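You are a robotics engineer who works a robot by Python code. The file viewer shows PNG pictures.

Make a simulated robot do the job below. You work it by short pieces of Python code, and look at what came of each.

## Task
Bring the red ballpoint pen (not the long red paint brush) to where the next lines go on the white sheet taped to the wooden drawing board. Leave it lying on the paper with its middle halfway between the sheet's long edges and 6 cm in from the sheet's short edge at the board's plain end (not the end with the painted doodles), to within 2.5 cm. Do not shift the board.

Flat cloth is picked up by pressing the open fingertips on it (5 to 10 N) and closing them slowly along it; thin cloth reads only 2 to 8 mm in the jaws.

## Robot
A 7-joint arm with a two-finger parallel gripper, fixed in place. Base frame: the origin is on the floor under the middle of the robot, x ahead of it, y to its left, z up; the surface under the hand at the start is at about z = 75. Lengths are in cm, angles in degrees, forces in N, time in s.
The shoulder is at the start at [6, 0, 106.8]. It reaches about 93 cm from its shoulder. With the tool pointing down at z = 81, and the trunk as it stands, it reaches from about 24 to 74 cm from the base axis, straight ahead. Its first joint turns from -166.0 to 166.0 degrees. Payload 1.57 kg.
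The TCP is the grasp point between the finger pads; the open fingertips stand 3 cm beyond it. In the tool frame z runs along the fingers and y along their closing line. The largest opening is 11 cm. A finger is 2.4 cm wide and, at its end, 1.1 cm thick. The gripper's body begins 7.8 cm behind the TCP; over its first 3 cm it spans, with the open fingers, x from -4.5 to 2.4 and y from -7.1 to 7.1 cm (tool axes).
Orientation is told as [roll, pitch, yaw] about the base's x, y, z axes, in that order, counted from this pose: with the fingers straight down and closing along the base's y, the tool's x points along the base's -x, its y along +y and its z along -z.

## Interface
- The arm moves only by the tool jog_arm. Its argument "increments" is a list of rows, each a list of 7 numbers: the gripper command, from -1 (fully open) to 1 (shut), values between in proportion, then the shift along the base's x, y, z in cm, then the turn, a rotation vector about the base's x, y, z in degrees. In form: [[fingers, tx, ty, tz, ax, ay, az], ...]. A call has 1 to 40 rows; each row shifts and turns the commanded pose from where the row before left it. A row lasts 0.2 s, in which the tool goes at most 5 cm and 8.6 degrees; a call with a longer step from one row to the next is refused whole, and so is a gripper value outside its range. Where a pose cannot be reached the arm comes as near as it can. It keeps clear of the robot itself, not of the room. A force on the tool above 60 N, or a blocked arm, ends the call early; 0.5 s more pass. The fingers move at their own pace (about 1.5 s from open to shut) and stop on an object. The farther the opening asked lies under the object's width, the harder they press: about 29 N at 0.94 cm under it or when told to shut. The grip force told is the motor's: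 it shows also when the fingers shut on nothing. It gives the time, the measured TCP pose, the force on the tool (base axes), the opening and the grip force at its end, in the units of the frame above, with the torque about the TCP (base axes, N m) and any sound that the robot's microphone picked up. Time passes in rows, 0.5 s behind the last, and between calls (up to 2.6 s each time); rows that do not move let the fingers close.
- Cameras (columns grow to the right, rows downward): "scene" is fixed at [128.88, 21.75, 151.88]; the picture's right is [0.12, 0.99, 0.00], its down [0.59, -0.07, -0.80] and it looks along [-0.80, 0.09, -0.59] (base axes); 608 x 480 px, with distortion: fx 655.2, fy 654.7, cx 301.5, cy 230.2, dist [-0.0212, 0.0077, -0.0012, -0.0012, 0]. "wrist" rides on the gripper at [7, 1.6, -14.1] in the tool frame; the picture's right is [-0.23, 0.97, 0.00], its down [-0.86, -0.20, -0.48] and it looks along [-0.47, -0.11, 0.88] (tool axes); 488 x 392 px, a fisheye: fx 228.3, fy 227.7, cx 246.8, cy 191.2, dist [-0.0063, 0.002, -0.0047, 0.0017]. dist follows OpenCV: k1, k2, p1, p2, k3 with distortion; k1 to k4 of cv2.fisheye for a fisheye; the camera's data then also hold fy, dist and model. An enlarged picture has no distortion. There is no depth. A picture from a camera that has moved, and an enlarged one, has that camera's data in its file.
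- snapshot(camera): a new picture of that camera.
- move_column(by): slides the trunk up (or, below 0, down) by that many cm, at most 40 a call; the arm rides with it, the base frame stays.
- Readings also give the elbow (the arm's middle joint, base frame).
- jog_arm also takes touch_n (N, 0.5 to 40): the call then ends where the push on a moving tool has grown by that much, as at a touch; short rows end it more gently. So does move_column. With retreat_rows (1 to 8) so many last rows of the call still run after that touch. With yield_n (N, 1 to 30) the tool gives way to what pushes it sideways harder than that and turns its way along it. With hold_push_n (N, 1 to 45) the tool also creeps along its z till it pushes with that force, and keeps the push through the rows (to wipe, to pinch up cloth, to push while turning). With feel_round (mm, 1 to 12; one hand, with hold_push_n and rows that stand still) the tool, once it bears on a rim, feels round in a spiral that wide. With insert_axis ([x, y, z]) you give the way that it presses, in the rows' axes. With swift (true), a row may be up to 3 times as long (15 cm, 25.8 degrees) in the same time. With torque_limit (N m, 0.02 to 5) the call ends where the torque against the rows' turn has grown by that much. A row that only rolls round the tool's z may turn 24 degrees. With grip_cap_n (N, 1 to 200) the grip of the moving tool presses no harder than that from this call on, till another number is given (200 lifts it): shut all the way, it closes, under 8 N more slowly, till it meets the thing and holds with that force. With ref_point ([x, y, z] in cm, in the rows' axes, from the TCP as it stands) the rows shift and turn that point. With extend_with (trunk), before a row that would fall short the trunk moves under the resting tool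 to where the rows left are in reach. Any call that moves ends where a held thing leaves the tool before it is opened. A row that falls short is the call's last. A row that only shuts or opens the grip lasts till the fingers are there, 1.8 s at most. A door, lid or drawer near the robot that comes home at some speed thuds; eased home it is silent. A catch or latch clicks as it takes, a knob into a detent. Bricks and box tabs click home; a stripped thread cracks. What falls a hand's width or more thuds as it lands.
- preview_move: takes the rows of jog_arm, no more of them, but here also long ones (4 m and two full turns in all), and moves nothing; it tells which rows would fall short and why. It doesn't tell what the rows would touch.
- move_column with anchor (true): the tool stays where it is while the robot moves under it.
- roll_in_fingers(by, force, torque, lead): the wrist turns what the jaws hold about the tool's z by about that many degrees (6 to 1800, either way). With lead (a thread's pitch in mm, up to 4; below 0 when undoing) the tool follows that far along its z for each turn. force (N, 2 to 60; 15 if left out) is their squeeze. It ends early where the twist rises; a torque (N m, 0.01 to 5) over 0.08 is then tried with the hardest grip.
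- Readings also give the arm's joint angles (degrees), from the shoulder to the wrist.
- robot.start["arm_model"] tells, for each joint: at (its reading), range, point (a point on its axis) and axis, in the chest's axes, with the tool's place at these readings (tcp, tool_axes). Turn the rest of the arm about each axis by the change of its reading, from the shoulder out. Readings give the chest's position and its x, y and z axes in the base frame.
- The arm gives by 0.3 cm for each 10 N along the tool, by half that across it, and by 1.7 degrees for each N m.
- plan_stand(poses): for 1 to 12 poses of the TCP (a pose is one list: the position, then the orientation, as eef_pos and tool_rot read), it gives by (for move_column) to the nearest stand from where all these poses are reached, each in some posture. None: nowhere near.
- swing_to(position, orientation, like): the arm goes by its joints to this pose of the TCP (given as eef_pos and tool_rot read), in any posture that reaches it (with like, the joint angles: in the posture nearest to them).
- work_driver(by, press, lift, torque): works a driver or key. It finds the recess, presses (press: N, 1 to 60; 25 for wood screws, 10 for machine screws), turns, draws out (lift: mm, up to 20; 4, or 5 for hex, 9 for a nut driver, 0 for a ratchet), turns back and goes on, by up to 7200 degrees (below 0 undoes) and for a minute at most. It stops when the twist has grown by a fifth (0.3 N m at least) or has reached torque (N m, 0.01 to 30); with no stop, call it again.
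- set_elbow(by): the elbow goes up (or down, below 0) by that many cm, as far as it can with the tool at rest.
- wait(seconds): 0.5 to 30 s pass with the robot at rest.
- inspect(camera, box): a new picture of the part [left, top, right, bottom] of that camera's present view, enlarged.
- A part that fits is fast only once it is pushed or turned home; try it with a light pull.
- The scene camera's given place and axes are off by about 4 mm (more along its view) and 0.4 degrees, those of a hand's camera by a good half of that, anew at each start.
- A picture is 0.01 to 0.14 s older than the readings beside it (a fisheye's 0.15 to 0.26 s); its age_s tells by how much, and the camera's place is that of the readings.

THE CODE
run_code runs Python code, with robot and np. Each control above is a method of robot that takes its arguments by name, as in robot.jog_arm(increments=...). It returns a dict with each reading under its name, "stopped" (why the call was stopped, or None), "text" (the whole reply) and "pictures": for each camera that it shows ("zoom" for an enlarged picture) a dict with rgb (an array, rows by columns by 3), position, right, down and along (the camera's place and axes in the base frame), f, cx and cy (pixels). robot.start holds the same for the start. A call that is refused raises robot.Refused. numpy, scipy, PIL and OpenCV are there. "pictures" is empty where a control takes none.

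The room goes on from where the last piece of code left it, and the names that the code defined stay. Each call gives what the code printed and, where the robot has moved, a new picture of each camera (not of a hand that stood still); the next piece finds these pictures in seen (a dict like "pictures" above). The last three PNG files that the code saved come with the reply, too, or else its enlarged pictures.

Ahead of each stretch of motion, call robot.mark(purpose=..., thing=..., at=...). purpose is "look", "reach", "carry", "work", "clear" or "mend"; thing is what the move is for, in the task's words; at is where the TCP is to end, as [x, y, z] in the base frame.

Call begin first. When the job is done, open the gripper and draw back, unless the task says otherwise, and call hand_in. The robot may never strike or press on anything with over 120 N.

Request:
begin()

```text
The code runs in /workdir/runs/start0.
clock: 0.0
eef_pos: [18.2, 39.65, 97.52]
tool_rot: [0.1, -0.1, 0.1]
force: [-0.2, -0.1, -0.3]
torque: [0.01, -0.03, 0.02]
finger_gap: 11.0
gripper_force: 0.1
joint angles: [-72.7, -5.6, 24.6, 99.0, 0.0, 62.0, 72.7]
elbow: [8.04, 6.71, 136.0]
trunk travel left (down, up): [-47.5, 11.5]
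chest position: [0.07, 0.08, 106.74]
chest axes: [[1.0, 0.0004, 0.0], [-0.0004, 1.0, -0.0001], [0.0, 0.0001, 1.0]]
at 0 s; pictures: scene, wrist
```

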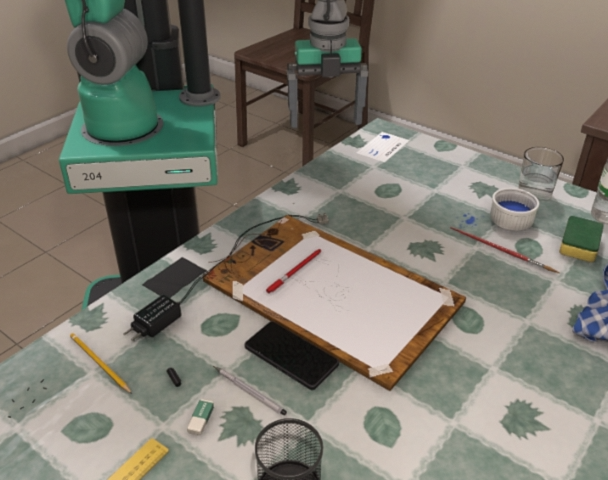

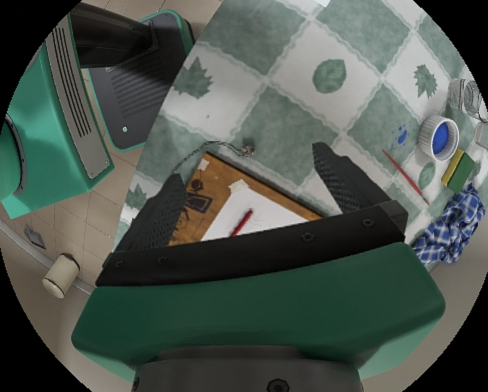

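```python
print(robot.start.keys())
for k,v in robot.start['pictures'].items():
    print(k,{a:b for a,b in v.items() if a!='rgb'})
z1=robot.inspect(camera='scene',box=[190,190,480,420])
z2=robot.inspect(camera='scene',box=[230,220,350,320])
z3=robot.inspect(camera='wrist',box=[150,120,350,280])
for z in (z1,z2,z3):
    print({a:b for a,b in z['pictures']['zoom'].items() if a!='rgb'}, z['pictures']['zoom']['rgb'].shape)
```

```text
dict_keys(['stopped', 'text', 'clock', 'eef_pos', 'tool_rot', 'force', 'torque', 'finger_gap', 'gripper_force', 'joint angles', 'elbow', 'trunk travel left (down, up)', 'chest position', 'chest axes', 'pictures', 'arm_model'])
scene {'position': array([128.88,  21.75, 151.88]), 'right': array([0.1165, 0.9932, 0.    ]), 'down': array([ 0.5906, -0.0693, -0.804 ]), 'along': array([-0.7985,  0.0937, -0.5947]), 'f': 655.2, 'cx': 301.5, 'cy': 230.2, 'fy': 654.7, 'dist': array([-0.0212,  0.0077, -0.0012, -0.0012,  0.    ]), 'model': 'radial', 'age_s': 0.113}
wrist {'position': array([ 11.16,  41.33, 111.71]), 'right': array([2.254e-01, 9.742e-01, 5.000e-04]), 'down': array([ 0.8557, -0.1982,  0.4779]), 'along': array([ 0.4658, -0.1073, -0.8784]), 'f': 228.3, 'cx': 246.8, 'cy': 191.2, 'fy': 227.7, 'dist': array([-0.0063,  0.002 , -0.0047,  0.0017]), 'model': 'fisheye', 'age_s': 0.187}
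{'position': array([128.88,  21.75, 151.88]), 'right': array([0.1165, 0.9932, 0.    ]), 'down': array([ 0.5906, -0.0693, -0.804 ]), 'along': array([-0.7985,  0.0937, -0.5947]), 'f': 1360.4, 'cx': 233.5, 'cy': 83.4, 'age_s': 0.113} (480, 608, 3)
{'position': array([128.88,  21.75, 151.88]), 'right': array([0.1165, 0.9932, 0.    ]), 'down': array([ 0.5906, -0.0693, -0.804 ]), 'along': array([-0.7985,  0.0937, -0.5947]), 'f': 3138.8, 'cx': 358.9, 'cy': 48.8, 'age_s': 0.113} (480, 608, 3)
{'position': array([ 11.16,  41.33, 111.71]), 'right': array([2.254e-01, 9.742e-01, 5.000e-04]), 'down': array([ 0.8557, -0.1982,  0.4779]), 'along': array([ 0.4658, -0.1073, -0.8784]), 'f': 489.9, 'cx': 234.8, 'cy': 220.2, 'age_s': 0.187} (488, 488, 3)
at 0 s; pictures: 002_zoom.png, 003_zoom.png, 004_zoom.png
```

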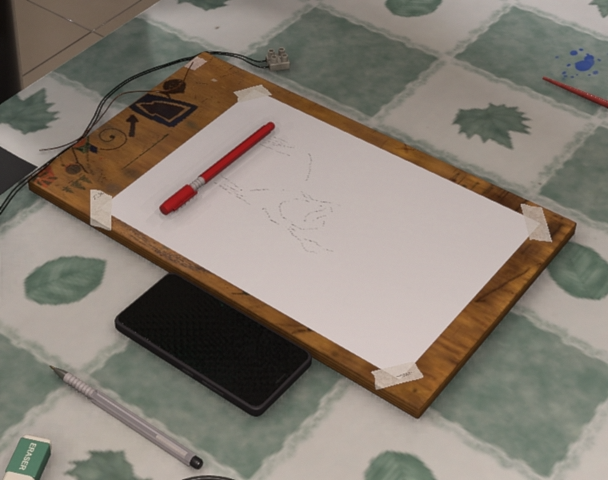

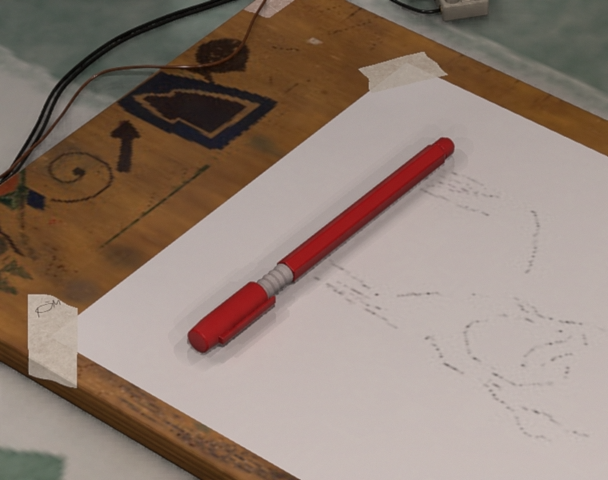

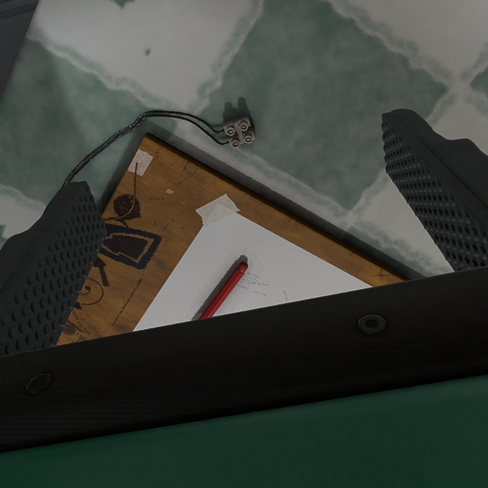

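```python
from PIL import Image
import cv2
def ray(p,u,v):
    if p.get('model')=='fisheye':
        K=np.array([[p['f'],0,p['cx']],[0,p['fy'],p['cy']],[0,0,1]])
        x,y=cv2.fisheye.undistortPoints(np.array([[[u,v]]],float),K,np.array(p['dist'],float))[0,0]
    elif p.get('model')=='radial':
        K=np.array([[p['f'],0,p['cx']],[0,p['fy'],p['cy']],[0,0,1]])
        x,y=cv2.undistortPoints(np.array([[[u,v]]],float),K,np.array(p['dist'],float))[0,0]
    else:
        x=(u-p['cx'])/p['f'];y=(v-p['cy'])/p['f']
    d=x*np.array(p['right'])+y*np.array(p['down'])+np.array(p['along'])
    return np.array(p['position'],float),d/np.linalg.norm(d)
def onz(p,u,v,z):
    o,d=ray(p,u,v);return o+d*(z-o[2])/d[2]
def tri(*rs):
    A=np.zeros((3,3));b=np.zeros(3)
    for o,d in rs:
        M=np.eye(3)-np.outer(d,d);A+=M;b+=M@o
    x=np.linalg.solve(A,b)
    return x,[round(float(np.linalg.norm((np.eye(3)-np.outer(d,d))@(x-o))),2) for o,d in rs]
Z1,Z2,Z3=[z['pictures']['zoom'] for z in (z1,z2,z3)]
Z4=robot.inspect(camera='scene',box=[235,300,405,400])['pictures']['zoom']
Z5=robot.inspect(camera='scene',box=[380,260,480,340])['pictures']['zoom']
Z6=robot.inspect(camera='scene',box=[190,200,340,310])['pictures']['zoom']
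np.set_printoptions(precision=2,suppress=True)
print('pen end',tri(ray(Z2,448,145),ray(Z3,244,259)))
print('board corner',tri(ray(Z1,206,53),ray(Z3,146,133)))
print('terminal',tri(ray(Z1,277,54),ray(Z3,239,132)))
print('tape',tri(ray(Z2,403,72),ray(Z3,218,210)))
```

```text
pen end (array([33.89, 36.65, 76.13]), [0.25, 0.25])
board corner (array([21.34, 31.85, 75.63]), [0.17, 0.17])
terminal (array([22.74, 38.71, 75.96]), [0.27, 0.27])
tape (array([28.82, 35.56, 75.99]), [0.28, 0.28])
at 0 s; pictures: 005_zoom.png, 006_zoom.png, 007_zoom.png
```

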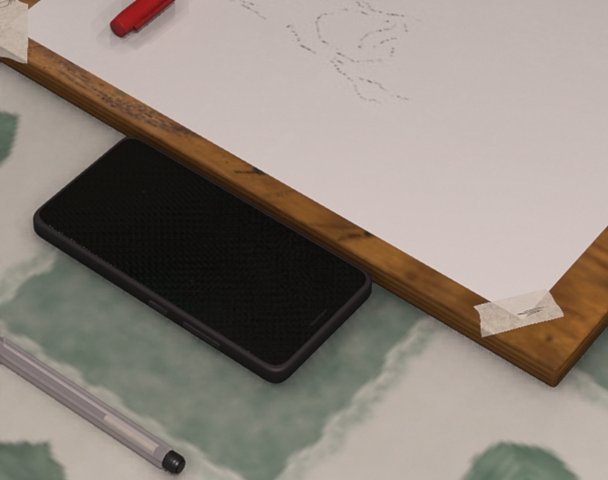

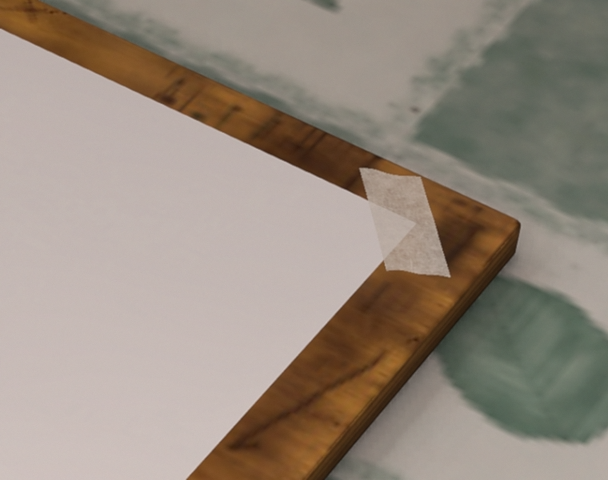

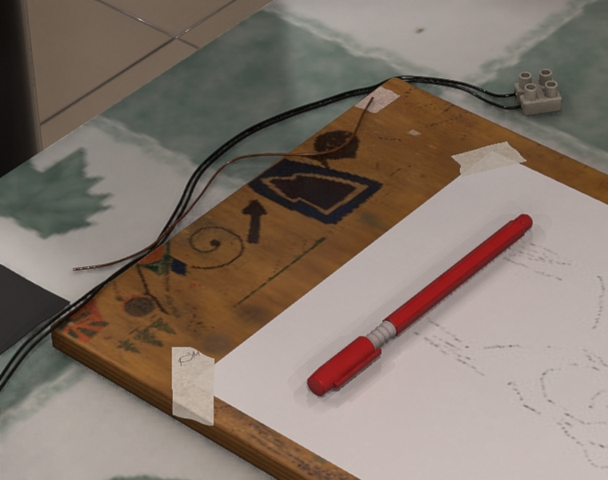

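```python
for z in (75.8,76.2,76.6):
    A=onz(Z2,77,316,z); B=onz(Z2,408,62,z); C=onz(Z5,417,222,z); D=onz(Z4,527,317,z)
    print(z,A,B,C,D,[np.linalg.norm(a-b).round(2) for a,b in((A,B),(B,C),(C,D),(D,A),(A,C),(B,D))])
    bc=[onz(Z6,53,333,z),onz(Z6,397,77,z),onz(Z5,520,222,z),onz(Z4,556,373,z)]
    print('  board',bc,[np.linalg.norm(bc[i]-bc[(i+1)%4]).round(2) for i in range(4)])
    p0=onz(Z2,197,341,z+.5);p1=onz(Z2,449,145,z+.5)
    print('  pen',p0,p1,(p0+p1)/2,np.linalg.norm(p1-p0),np.degrees(np.arctan2(*(p1-p0)[[1,0]])))
    m=(C+D)/2;u=((A+B)/2-m);u/=np.linalg.norm(u)
    print('  target',m+6*u,u,np.degrees(np.arctan2(u[1],u[0])))
print(robot.start['arm_model'])
```

```text
75.8 [41.84 21.59 75.8 ] [27.85 35.61 75.8 ] [48.9  56.66 75.8 ] [63.94 41.72 75.8 ] [np.float64(19.8), np.float64(29.77), np.float64(21.2), np.float64(29.89), np.float64(35.78), np.float64(36.6)]
  board [array([38.89, 14.69, 75.8 ]), array([21.24, 31.63, 75.8 ]), array([49.24, 59.6 , 75.8 ]), array([67.03, 42.26, 75.8 ])] [np.float64(24.47), np.float64(39.58), np.float64(24.85), np.float64(39.4)]
  pen [44.27 25.82 76.3 ] [34.05 36.4  76.3 ] [39.16 31.11 76.3 ] 14.714528862742387 133.9788670102905
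  target [52.08 45.05 75.8 ] [-0.72 -0.69  0.  ] -136.3351652288706
76.2 [42.3  21.59 76.2 ] [28.38 35.54 76.2 ] [49.32 56.48 76.2 ] [64.28 41.61 76.2 ] [np.float64(19.7), np.float64(29.61), np.float64(21.09), np.float64(29.74), np.float64(35.59), np.float64(36.41)]
  board [array([39.36, 14.73, 76.2 ]), array([21.8 , 31.58, 76.2 ]), array([49.66, 59.4 , 76.2 ]), array([67.36, 42.15, 76.2 ])] [np.float64(24.34), np.float64(39.37), np.float64(24.72), np.float64(39.19)]
  pen [44.72 25.79 76.7 ] [34.56 36.33 76.7 ] [39.64 31.06 76.7 ] 14.636653610756449 133.97886701029046
  target [52.46 44.9  76.2 ] [-0.72 -0.69  0.  ] -136.3351652288706
76.6 [42.75 21.59 76.6 ] [28.92 35.46 76.6 ] [49.74 56.29 76.6 ] [64.62 41.51 76.6 ] [np.float64(19.59), np.float64(29.45), np.float64(20.98), np.float64(29.58), np.float64(35.4), np.float64(36.22)]
  board [array([39.84, 14.77, 76.6 ]), array([22.37, 31.53, 76.6 ]), array([50.08, 59.21, 76.6 ]), array([67.68, 42.04, 76.6 ])] [np.float64(24.21), np.float64(39.16), np.float64(24.59), np.float64(38.98)]
  pen [45.17 25.77 77.1 ] [35.06 36.25 77.1 ] [40.11 31.01 77.1 ] 14.558778358770528 133.97886701029054
  target [52.84 44.76 76.6 ] [-0.72 -0.69  0.  ] -136.3351652288706
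{'at': [-72.73, -5.63, 24.65, 98.95, 0.0, 62.03, 72.71], 'range': [[-164.0, 164.0], [-84.0, 118.0], [-26.0, 95.0], [2.0, 147.0], [-84.0, 84.0], [-115.0, 115.0], [-172.0, 172.0]], 'point': [[6.0, -0.01, -16.4], [6.0, -0.01, 0.01], [5.55, -1.48, 15.57], [8.1, 6.73, 29.15], [16.3, 33.1, 18.69], [18.32, 39.62, 15.07], [18.32, 39.62, 8.07]], 'axis': [[0.0, 0.0001, -1.0], [-0.9549, 0.2968, 0.0001], [-0.9549, 0.2968, 0.0001], [-0.9549, 0.2968, 0.0001], [-0.1392, -0.4478, -0.8832], [-0.9549, 0.2968, 0.0001], [-0.0001, 0.0, -1.0]], 'slides': [False, False, False, False, False, False, False], 'tcp': [18.32, 39.62, -9.23], 'tool_axes': [[-1.0, -0.0005, 0.0001], [-0.0005, 1.0, 0.0], [-0.0001, 0.0, -1.0]]}
at 0 s; pictures: none, as the robot has not moved
```

```python
print(robot.plan_stand(poses=[[39.6,31.1,79.4,0,0,-46],[52.4,44.9,79.4,0,0,-46],[52.4,44.9,90,0,0,-46]])['text'])
def g(gap): return float(1-2*gap/11)
def ease(n):
    t=np.linspace(0,1,n+1);return np.diff(t*t*(3-2*t))
def line(d,rot,grip,n):
    return [[grip,*(np.array(d,float)*s).tolist(),*(np.array(rot,float)*s).tolist()] for s in ease(n)]
cur=np.array(robot.start['eef_pos'])
goal=np.array([39.6,31.1,86.0])
rows=line(goal-cur,[-0.1,0.1,-46.1],g(4.5),11)
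print(robot.preview_move(increments=rows+[[g(4.5),0,0,-6.6,0,0,0],[g(4.5),0,0,5,0,0,0],[g(4.5),12.8,13.8,0,0,0,0],[g(4.5),0,0,-5,0,0,0]])['text'])
```

```text
by: 0.0
every row is in reach
at 0 s; pictures: scene, wrist
```

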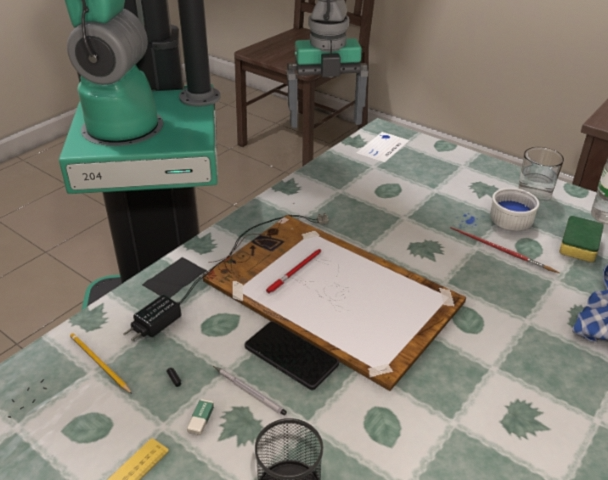

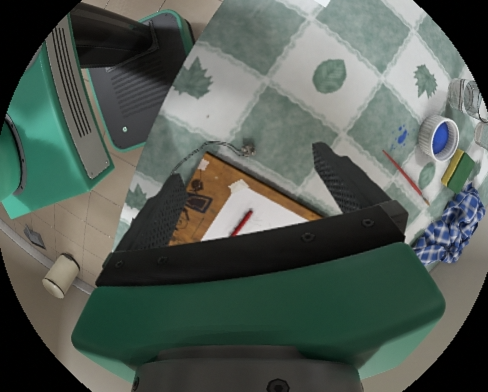

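```python
robot.mark(purpose='reach',thing='red ballpoint pen',at=[39.6,31.1,79.4])
r=robot.jog_arm(increments=rows)
print(r['text'])
W1=robot.snapshot(camera='wrist')['pictures']['wrist']
Z7=robot.inspect(camera='wrist',box=[140,100,360,300])['pictures']['zoom']
Z8=robot.inspect(camera='scene',box=[230,170,370,310])['pictures']['zoom']
```

```text
clock: 2.7
eef_pos: [39.72, 31.05, 86.13]
tool_rot: [-0.3, -0.1, -45.8]
force: [-0.4, 0.0, 0.5]
torque: [-0.05, 0.03, -0.04]
finger_gap: 4.47
gripper_force: 0.1
joint angles: [-42.7, 9.9, 30.0, 91.1, 0.0, 49.2, 88.6]
elbow: [17.11, 10.74, 131.87]
joints allow a turn about the tool's z of: [80.0, -260.0]
trunk travel left (down, up): [-47.5, 11.5]
chest position: [0.06, 0.06, 106.74]
chest axes: [[1.0, 0.0, 0.0001], [0.0, 1.0, 0.0001], [-0.0001, -0.0001, 1.0]]
at 3 s; pictures: scene, wrist, 013_zoom.png, 014_zoom.png
```

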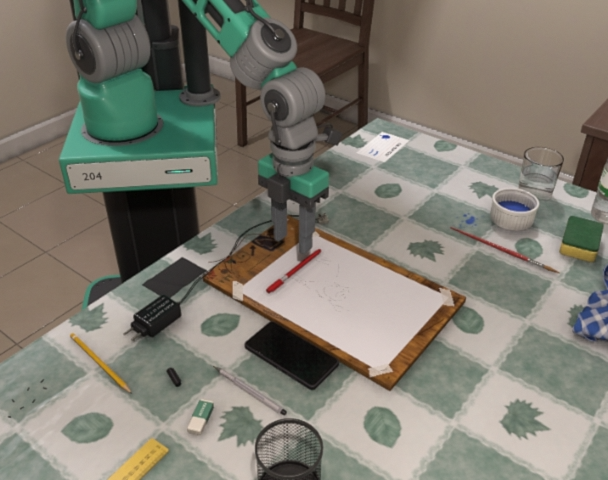

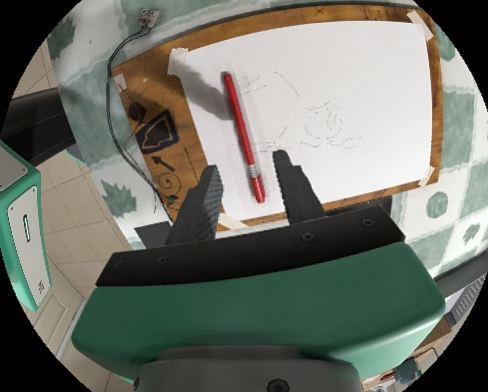

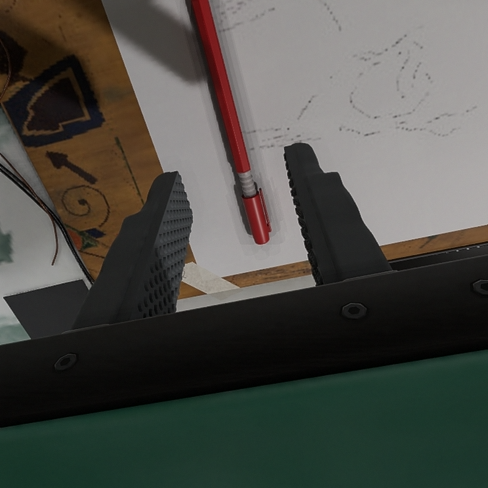

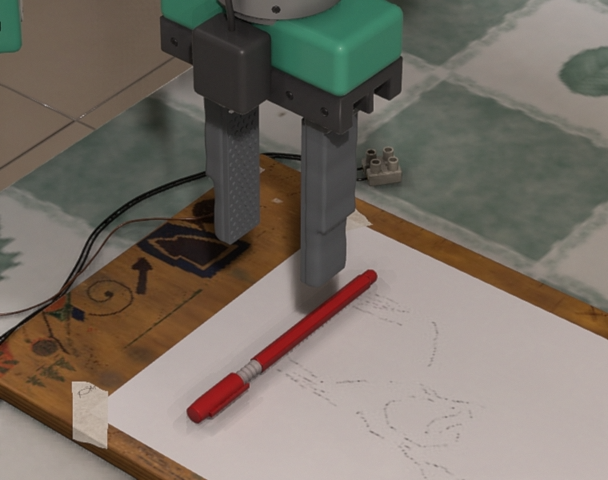

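```python
Z9=robot.inspect(camera='wrist',box=[160,40,320,215])['pictures']['zoom']
Z10=robot.inspect(camera='wrist',box=[370,0,460,80])['pictures']['zoom']
Z11=robot.inspect(camera='wrist',box=[385,140,465,215])['pictures']['zoom']
```

```text
at 3 s; pictures: 016_zoom.png, 017_zoom.png, 018_zoom.png
```

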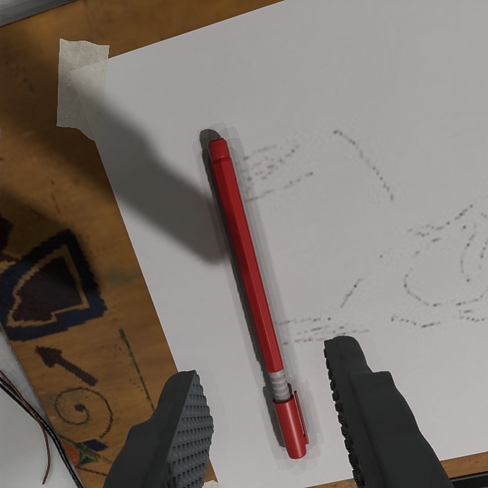

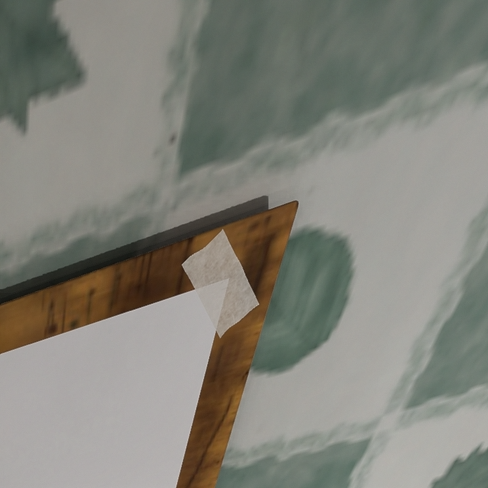

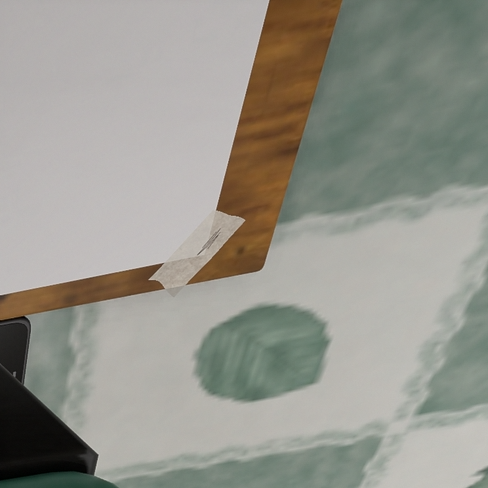

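```python
print('pen tail',tri(ray(Z2,448,146),ray(Z9,218,143)))
print('pen cap',tri(ray(Z2,198,340),ray(Z9,298,453)))
print('grey/red',tri(ray(Z2,286,270),ray(Z9,277,372)))
print('C',tri(ray(Z5,417,222),ray(Z10,228,279)))
print('board C',tri(ray(Z5,520,222),ray(Z10,298,201)))
print('board D',tri(ray(Z4,556,373),ray(Z11,263,269)))
print('tapeC1',tri(ray(Z5,360,168),ray(Z10,182,264)))
print('tapeC2',tri(ray(Z5,451,277),ray(Z10,259,304)))
print('tapeB1',tri(ray(Z2,359,69),ray(Z9,58,126)))
print('tapeB2',tri(ray(Z2,447,73),ray(Z9,109,45)))
print('tapeB3',tri(ray(Z2,422,52),ray(Z9,60,39)))
print('line end',tri(ray(Z2,207,167),ray(Z9,121,330)))
print('draw end',tri(ray(Z2,533,211),ray(Z9,335,131)))
for z in (75.9,76.2,76.5):
    p0=onz(Z9,298,455,z+.5);p1=onz(Z9,218,140,z+.5)
    print(z,'pen',p0,p1,(p0+p1)/2,np.linalg.norm(p1-p0),np.degrees(np.arctan2(*(p1-p0)[[1,0]])))
    B=onz(Z9,72,71,z);C=onz(Z10,228,279,z);D=onz(Z11,206,254,z)
    print('   ',B,C,D,np.linalg.norm(B-C),np.linalg.norm(C-D))
    print('   width',np.linalg.norm(onz(Z9,232,250,z+.5)-onz(Z9,254,245,z+.5)))
```

```text
pen tail (array([34.13, 36.45, 76.3 ]), [0.09, 0.09])
pen cap (array([44.68, 25.94, 76.64]), [0.11, 0.11])
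grey/red (array([41.29, 29.39, 76.74]), [0.06, 0.06])
C (array([49.03, 56.76, 76.08]), [0.22, 0.22])
board C (array([49.26, 59.77, 76.02]), [0.26, 0.26])
board D (array([67.19, 42.48, 76.05]), [0.27, 0.27])
tapeC1 (array([46.52, 55.84, 76.05]), [0.24, 0.24])
tapeC2 (array([51.34, 57.08, 76.08]), [0.25, 0.25])
tapeB1 (array([28.22, 33.64, 75.87]), [0.07, 0.07])
tapeB2 (array([28.99, 37.15, 75.94]), [0.11, 0.11])
tapeB3 (array([27.27, 36.37, 75.79]), [0.11, 0.11])
line end (array([33.82, 27.04, 75.85]), [0.07, 0.07])
draw end (array([37.98, 39.22, 75.94]), [0.13, 0.13])
75.9 pen [44.86 25.83 76.4 ] [34.11 36.64 76.4 ] [39.49 31.23 76.4 ] 15.244638822770346 134.8731929327542
    [28.09 35.76 75.9 ] [49.15 57.18 75.9 ] [64.72 41.96 75.9 ] 30.047633882252423 21.77753539193594
   width 0.9954668398981134
76.2 pen [44.75 25.98 76.7 ] [34.13 36.65 76.7 ] [39.44 31.31 76.7 ] 15.051993850283784 134.8731929327542
    [28.18 35.78 76.2 ] [48.99 56.94 76.2 ] [64.37 41.9  76.2 ] 29.675757225293854 21.508011439065438
   width 0.9828872252406025
76.5 pen [44.64 26.12 77.  ] [34.16 36.65 77.  ] [39.4  31.39 77.  ] 14.859348877797219 134.87319293275422
    [28.28 35.8  76.5 ] [48.82 56.69 76.5 ] [64.01 41.84 76.5 ] 29.30388056833529 21.23848748619495
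   width 0.9703076105830765
at 3 s; pictures: none, as the robot has not moved
```

```python
rows=line([-0.2,0.18,-5.7],[0.2,0,0.5],g(3.2),5)
r=robot.jog_arm(increments=rows)
print(r['eef_pos'],r['tool_rot'],r['force'])
dz=79.25-r['eef_pos'][2]
dx,dy=np.array([39.45,31.25])-np.array(r['eef_pos'][:2])
r=robot.jog_arm(increments=[[g(3.2),dx/4,dy/4,dz/4,0,0,0]]*4,touch_n=3)
print(r['text'])
Z12=robot.inspect(camera='wrist',box=[170,100,330,260])['pictures']['zoom']
Z13=robot.inspect(camera='scene',box=[245,215,345,305])['pictures']['zoom']
```

```text
[39.51, 31.22, 80.33] [-0.1, 0.3, -45.4] [0.2, 0.3, -0.6]
clock: 5.8
eef_pos: [39.42, 31.21, 79.35]
tool_rot: [0.0, 0.3, -45.5]
force: [0.2, 0.6, 1.1]
torque: [0.01, 0.0, 0.01]
finger_gap: 3.13
gripper_force: 0.0
joint angles: [-42.8, 16.2, 33.5, 89.3, -0.3, 41.0, 88.4]
elbow: [19.79, 12.66, 129.0]
joints allow a turn about the tool's z of: [80.0, -260.0]
trunk travel left (down, up): [-47.5, 11.5]
chest position: [0.07, 0.08, 106.74]
chest axes: [[1.0, 0.0, 0.0], [0.0, 1.0, -0.0001], [0.0, 0.0001, 1.0]]
stopped in row 4: the force on the tool changed by as much as was asked; the commanded pose now lies on the row's line, as far along as the tool got
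at 6 s; pictures: scene, wrist, 021_zoom.png, 022_zoom.png
```

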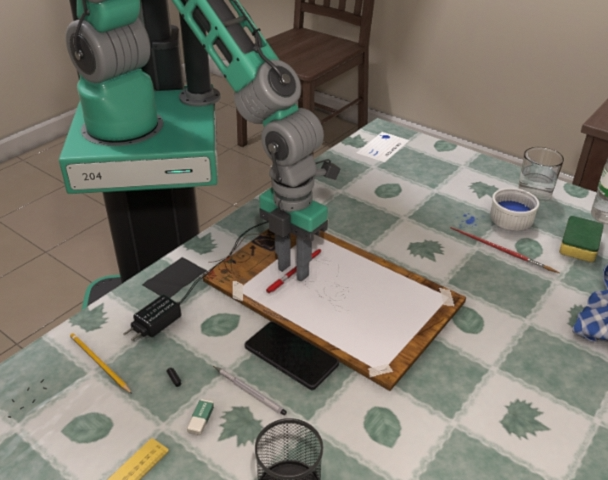

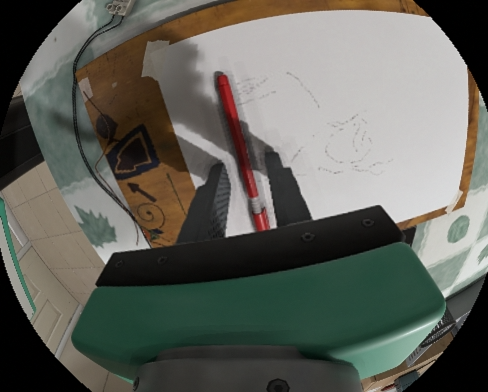

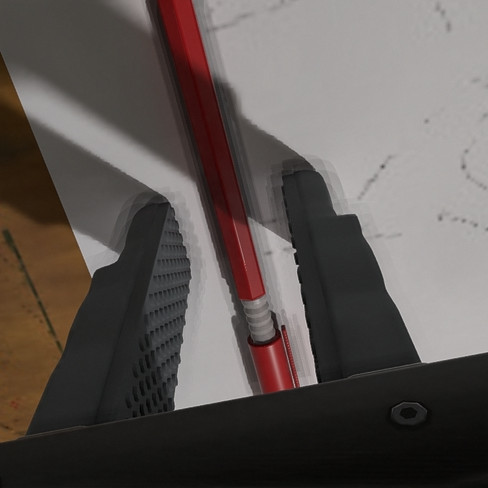

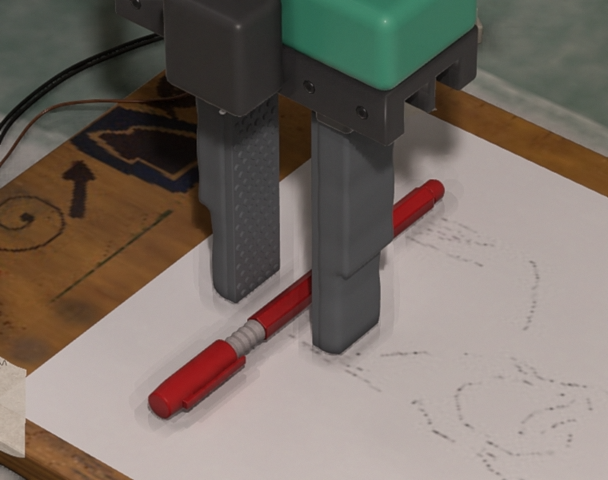

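```python
r=robot.jog_arm(increments=[[g(3.2),0,0,0.1,0,0,0],[1,0,0,0,0,0,0]],grip_cap_n=12)
print(r['text'])
Z14=robot.inspect(camera='wrist',box=[170,100,330,260])['pictures']['zoom']
Z15=robot.inspect(camera='scene',box=[245,215,345,305])['pictures']['zoom']
```

```text
clock: 7.8
eef_pos: [39.49, 31.23, 79.37]
tool_rot: [0.0, 0.3, -45.5]
force: [0.2, -0.1, -0.4]
torque: [0.0, -0.01, -0.02]
finger_gap: 0.84
gripper_force: 18.8
joint angles: [-42.9, 16.2, 33.4, 89.3, -0.3, 41.2, 88.5]
elbow: [19.79, 12.66, 129.0]
joints allow a turn about the tool's z of: [80.0, -260.0]
trunk travel left (down, up): [-47.5, 11.5]
chest position: [0.07, 0.08, 106.74]
chest axes: [[1.0, 0.0, 0.0], [0.0, 1.0, -0.0001], [0.0, 0.0001, 1.0]]
at 8 s; pictures: scene, wrist, 025_zoom.png, 026_zoom.png
```

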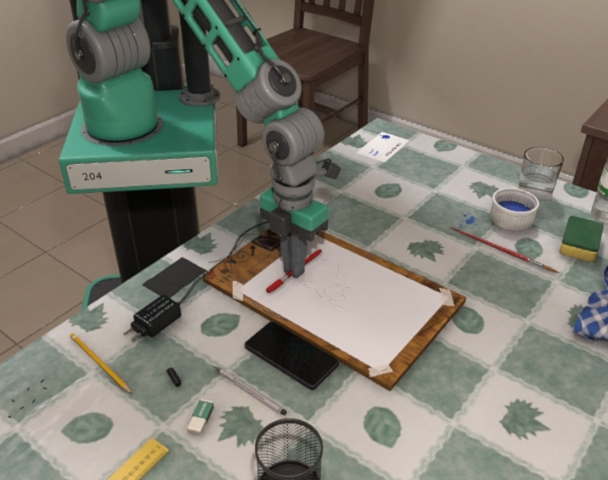

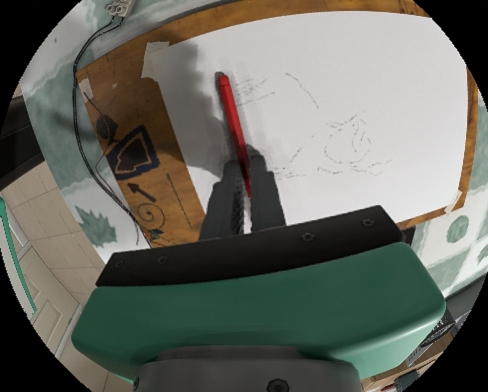

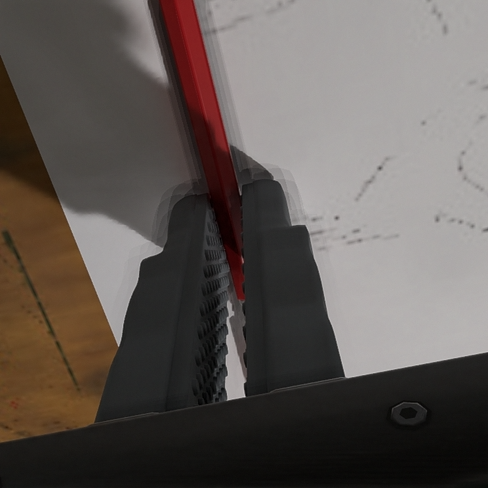

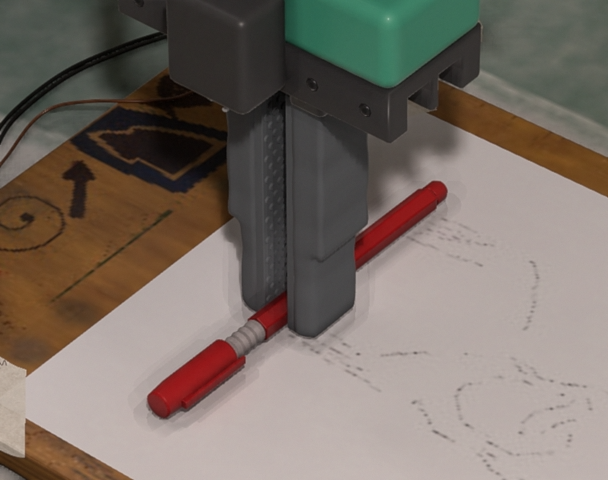

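```python
tgt=np.array([52.45,44.95])
robot.mark(purpose='carry',thing='red ballpoint pen',at=[52.45,44.95,79.4])
p=np.array(r['eef_pos'])
n=14
t=np.linspace(0,1,n+1)
sm=lambda x:(lambda y:y*y*(3-2*y))(np.clip(x,0,1))
s=sm((t-0.14)/0.76)
zz=p[2]+4.5*sm(t/0.36)-(p[2]+4.5-80.6)*sm((t-0.64)/0.36)
P=np.c_[p[0]+(tgt[0]-p[0])*s,p[1]+(tgt[1]-p[1])*s,zz]
rows=[[1,*d.tolist(),0,0,0] for d in np.diff(P,axis=0)]
r=robot.jog_arm(increments=rows)
print(r['text'])
Z16=robot.inspect(camera='wrist',box=[150,20,400,250])['pictures']['zoom']
Z17=robot.inspect(camera='scene',box=[320,265,470,390])['pictures']['zoom']
```

```text
clock: 11.1
eef_pos: [52.3, 45.03, 80.6]
tool_rot: [-0.1, 0.3, -45.5]
force: [-0.3, 0.8, -0.5]
torque: [0.04, -0.02, 0.01]
finger_gap: 0.84
gripper_force: 18.5
joint angles: [-43.9, 58.0, 13.6, 42.4, -0.6, 66.1, 89.9]
elbow: [27.03, 20.05, 116.21]
joints allow a turn about the tool's z of: [80.0, -260.0]
trunk travel left (down, up): [-47.5, 11.5]
chest position: [0.07, 0.09, 106.74]
chest axes: [[1.0, 0.0, 0.0], [0.0, 1.0, -0.0002], [0.0, 0.0002, 1.0]]
at 11 s; pictures: scene, wrist, 029_zoom.png, 030_zoom.png
```

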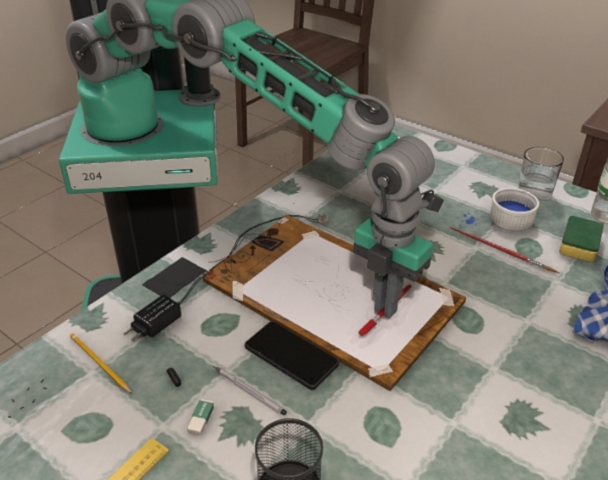

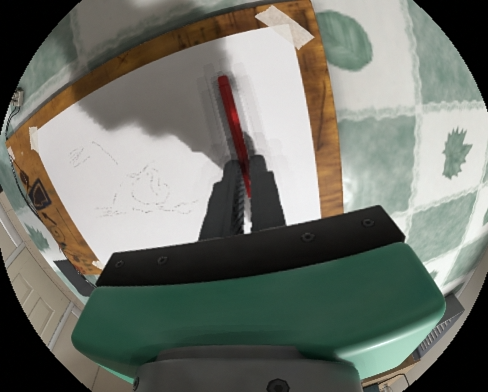

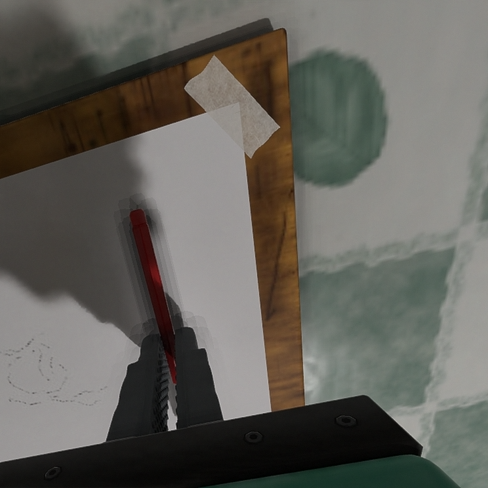

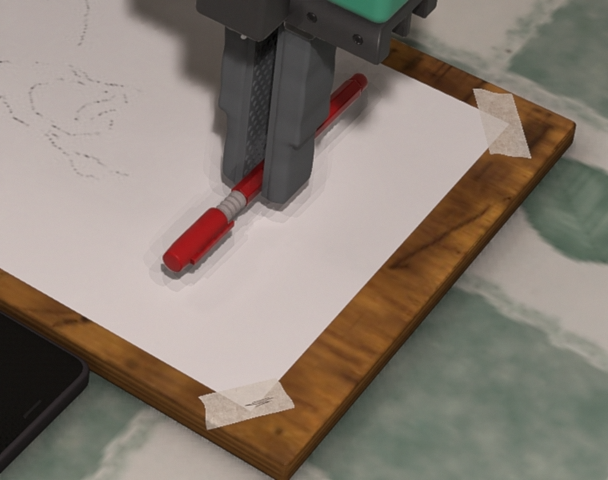

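```python
z=76.3
C=onz(Z16,239,102,z);E=onz(Z16,271,410,z);F=onz(Z16,0,179,z)
print(C,E,F)
e=(E-C)/np.linalg.norm(E-C);f=(F-C)/np.linalg.norm(F-C)
print(e,f,np.degrees(np.arccos(e@f)))
print('target',C+10.5*e+6*f)
print('tail',tri(ray(Z16,137,213),ray(Z17,360,80)))
```

```text
[48.94 56.8  76.3 ] [61.9  43.92 76.3 ] [40.11 47.85 76.3 ]
[ 0.71 -0.71  0.  ] [-0.7  -0.71  0.  ] 89.77200171912158
target [52.17 45.13 76.3 ]
tail (array([47.06, 50.18, 77.39]), [0.09, 0.09])
at 11 s; pictures: none, as the robot has not moved
```

```python
r=robot.jog_arm(increments=[[1,0,0,-0.4,0,0,0],[1,0,0,-0.35,0,0,0],[1,0,0,-0.25,0,0,0],[1,0,0,-0.15,0,0,0],[1,0,0,-0.1,0,0,0]],touch_n=2.5)
print(r['text'])
Z18=robot.inspect(camera='scene',box=[345,270,435,350])['pictures']['zoom']
```

```text
clock: 12.5
eef_pos: [52.42, 45.08, 79.48]
tool_rot: [-0.1, 0.3, -45.5]
force: [-0.2, 0.9, -0.3]
torque: [0.0, 0.03, -0.02]
finger_gap: 0.84
gripper_force: 18.5
joint angles: [-43.9, 59.3, 13.7, 41.8, -0.6, 65.3, 89.9]
elbow: [27.32, 20.21, 115.89]
joints allow a turn about the tool's z of: [80.0, -260.0]
trunk travel left (down, up): [-47.5, 11.5]
chest position: [0.07, 0.08, 106.74]
chest axes: [[1.0, 0.0, 0.0], [0.0, 1.0, -0.0001], [0.0, 0.0001, 1.0]]
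at 12 s; pictures: scene, wrist, 033_zoom.png
```

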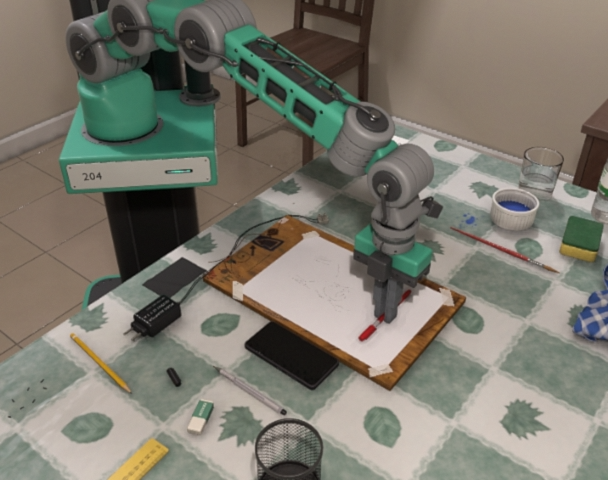

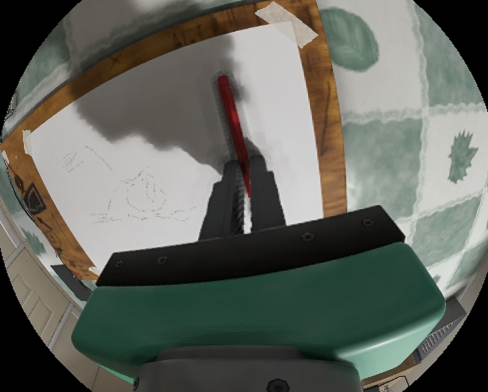

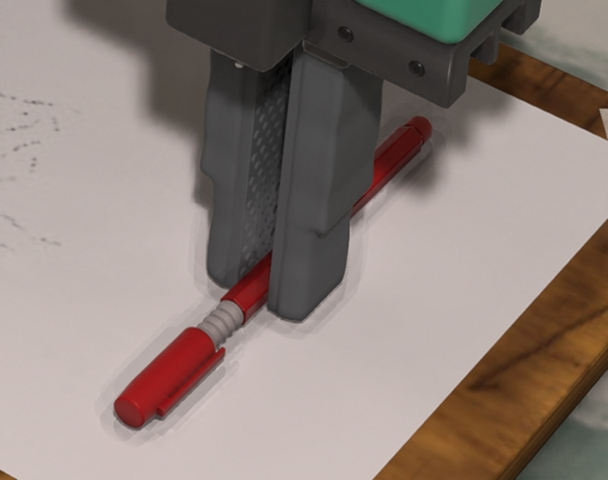

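```python
r=robot.jog_arm(increments=[[1,0,0,-0.08,0,0,0],[1,0,0,-0.07,0,0,0]],touch_n=2)
print(r['eef_pos'],r['force'],r['stopped'])
p=np.array(r['eef_pos'])
robot.mark(purpose='clear',thing='red ballpoint pen',at=[p[0]-3,p[1]-3,p[2]+13])
rows=[[g(3.5),0,0,0,0,0,0]]
r=robot.jog_arm(increments=rows)
print(r['eef_pos'],r['force'],r['finger_gap'])
if r['finger_gap']>2.5:
    n=8;t=np.linspace(0,1,n+1)
    P=np.c_[-3*sm((t-.3)/.7),-3*sm((t-.3)/.7),13*sm(t)]
    rows=[[g(3.5) if i<2 else -1,*d.tolist(),0,0,0] for i,d in enumerate(np.diff(P,axis=0))]
    r=robot.jog_arm(increments=rows)
    print(r['text'])
Z19=robot.inspect(camera='scene',box=[190,190,480,420])['pictures']['zoom']
Z20=robot.inspect(camera='scene',box=[320,265,470,390])['pictures']['zoom']
Z21=robot.inspect(camera='wrist',box=[180,50,380,240])['pictures']['zoom']
```

```text
[52.42, 45.1, 79.48] [0.1, -1.4, 1.0] stopped in row 2: the force on the tool changed by as much as was asked; the commanded pose now lies on the row's line, as far along as the tool got
[52.42, 45.11, 79.46] [-0.5, 0.7, -0.3] 3.55
clock: 16.2
eef_pos: [49.48, 41.94, 92.29]
tool_rot: [0.2, 0.1, -45.4]
force: [0.2, -0.3, 0.2]
torque: [0.03, 0.02, -0.01]
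finger_gap: 11.01
gripper_force: 0.1
joint angles: [-43.8, 37.3, 15.9, 56.4, -0.5, 70.2, 89.7]
elbow: [23.65, 16.8, 125.42]
joints allow a turn about the tool's z of: [80.0, -260.0]
trunk travel left (down, up): [-47.5, 11.5]
chest position: [0.07, 0.08, 106.74]
chest axes: [[1.0, 0.0, 0.0], [0.0, 1.0, -0.0001], [0.0, 0.0001, 1.0]]
at 16 s; pictures: scene, wrist, 038_zoom.png, 039_zoom.png, 040_zoom.png
```

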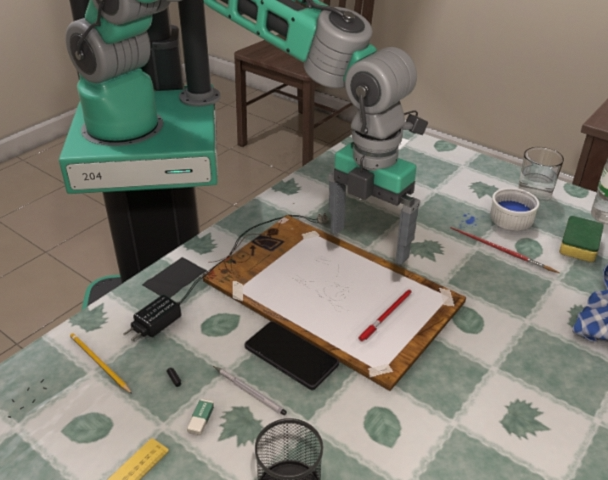

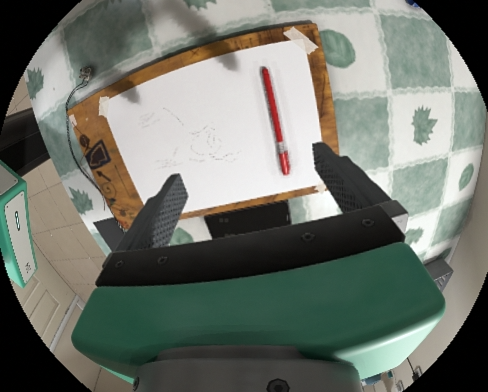

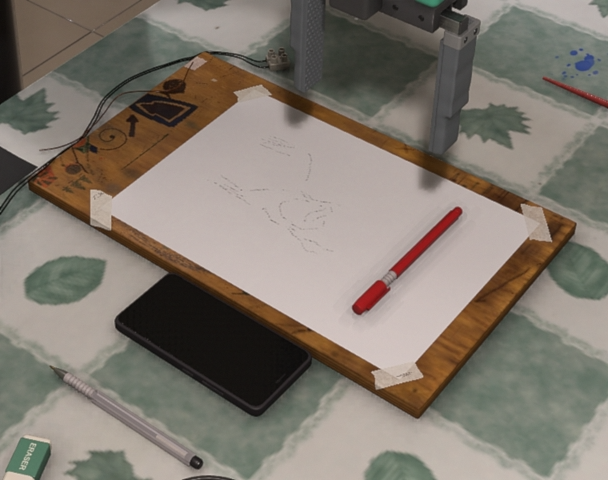

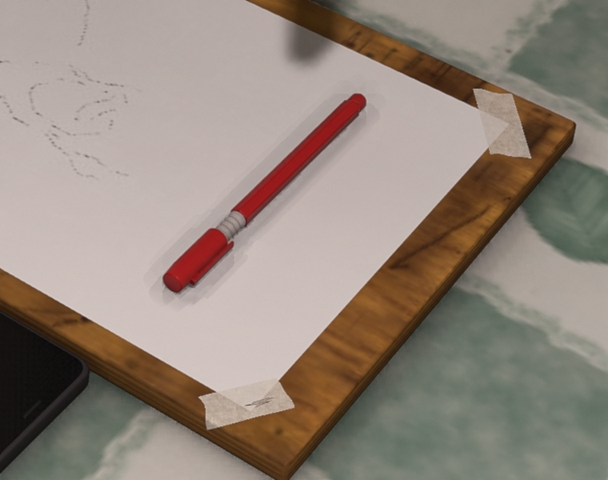

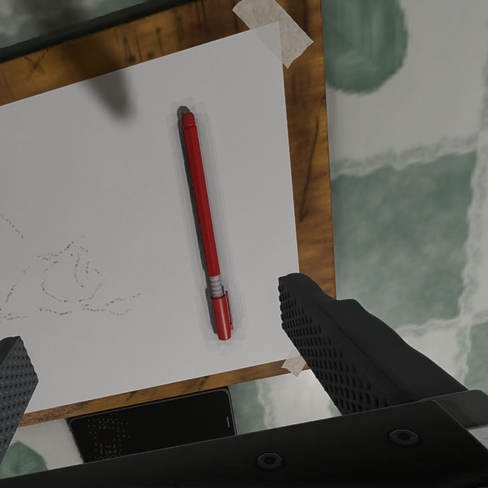

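```python
z=76.3
for name,Z,c,e_,f_,a,b in (('scene',Z20,(508,122),(283,377),(247,0),(173,283),(360,100)),('wrist',Z21,(278,20),(299,270),(0,106),(225,338),(187,114))):
    C=onz(Z,*c,z);e=onz(Z,*e_,z)-C;f=onz(Z,*f_,z)-C;e/=np.linalg.norm(e);f/=np.linalg.norm(f)
    m=(onz(Z,*a,z+.5)+onz(Z,*b,z+.5))/2
    print(name,m,'from long edge',((m-C)@e).round(2),'from short edge',((m-C)@f).round(2))
for nm,(x0,y0,x1,y1) in {'left corner':(15,160,120,235),'near corner':(365,350,450,425),'right corner':(510,195,590,250)}.items():
    a=cv2.cvtColor(np.asarray(Z1['rgb'],np.uint8),cv2.COLOR_RGB2GRAY)[y0:y1,x0:x1].astype(np.float32)
    b=cv2.cvtColor(np.asarray(Z19['rgb'],np.uint8),cv2.COLOR_RGB2GRAY)[y0:y1,x0:x1].astype(np.float32)
    print(nm,cv2.phaseCorrelate(a,b))
```

```text
scene [52.75 44.76 76.8 ] from long edge 10.57 from short edge 5.82
wrist [52.33 45.13 76.8 ] from long edge 10.78 from short edge 6.02
left corner ((0.06751931242396836, 0.49628709681882555), 0.9935812659322479)
near corner ((0.0314737465615238, 0.5366078975865634), 1.0120217044971607)
right corner ((0.030302526969528287, -0.002331028985420147), 1.0036495320002239)
at 16 s; pictures: none, as the robot has not moved
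```

Request:
hand_in()

```text
Handed in.
```

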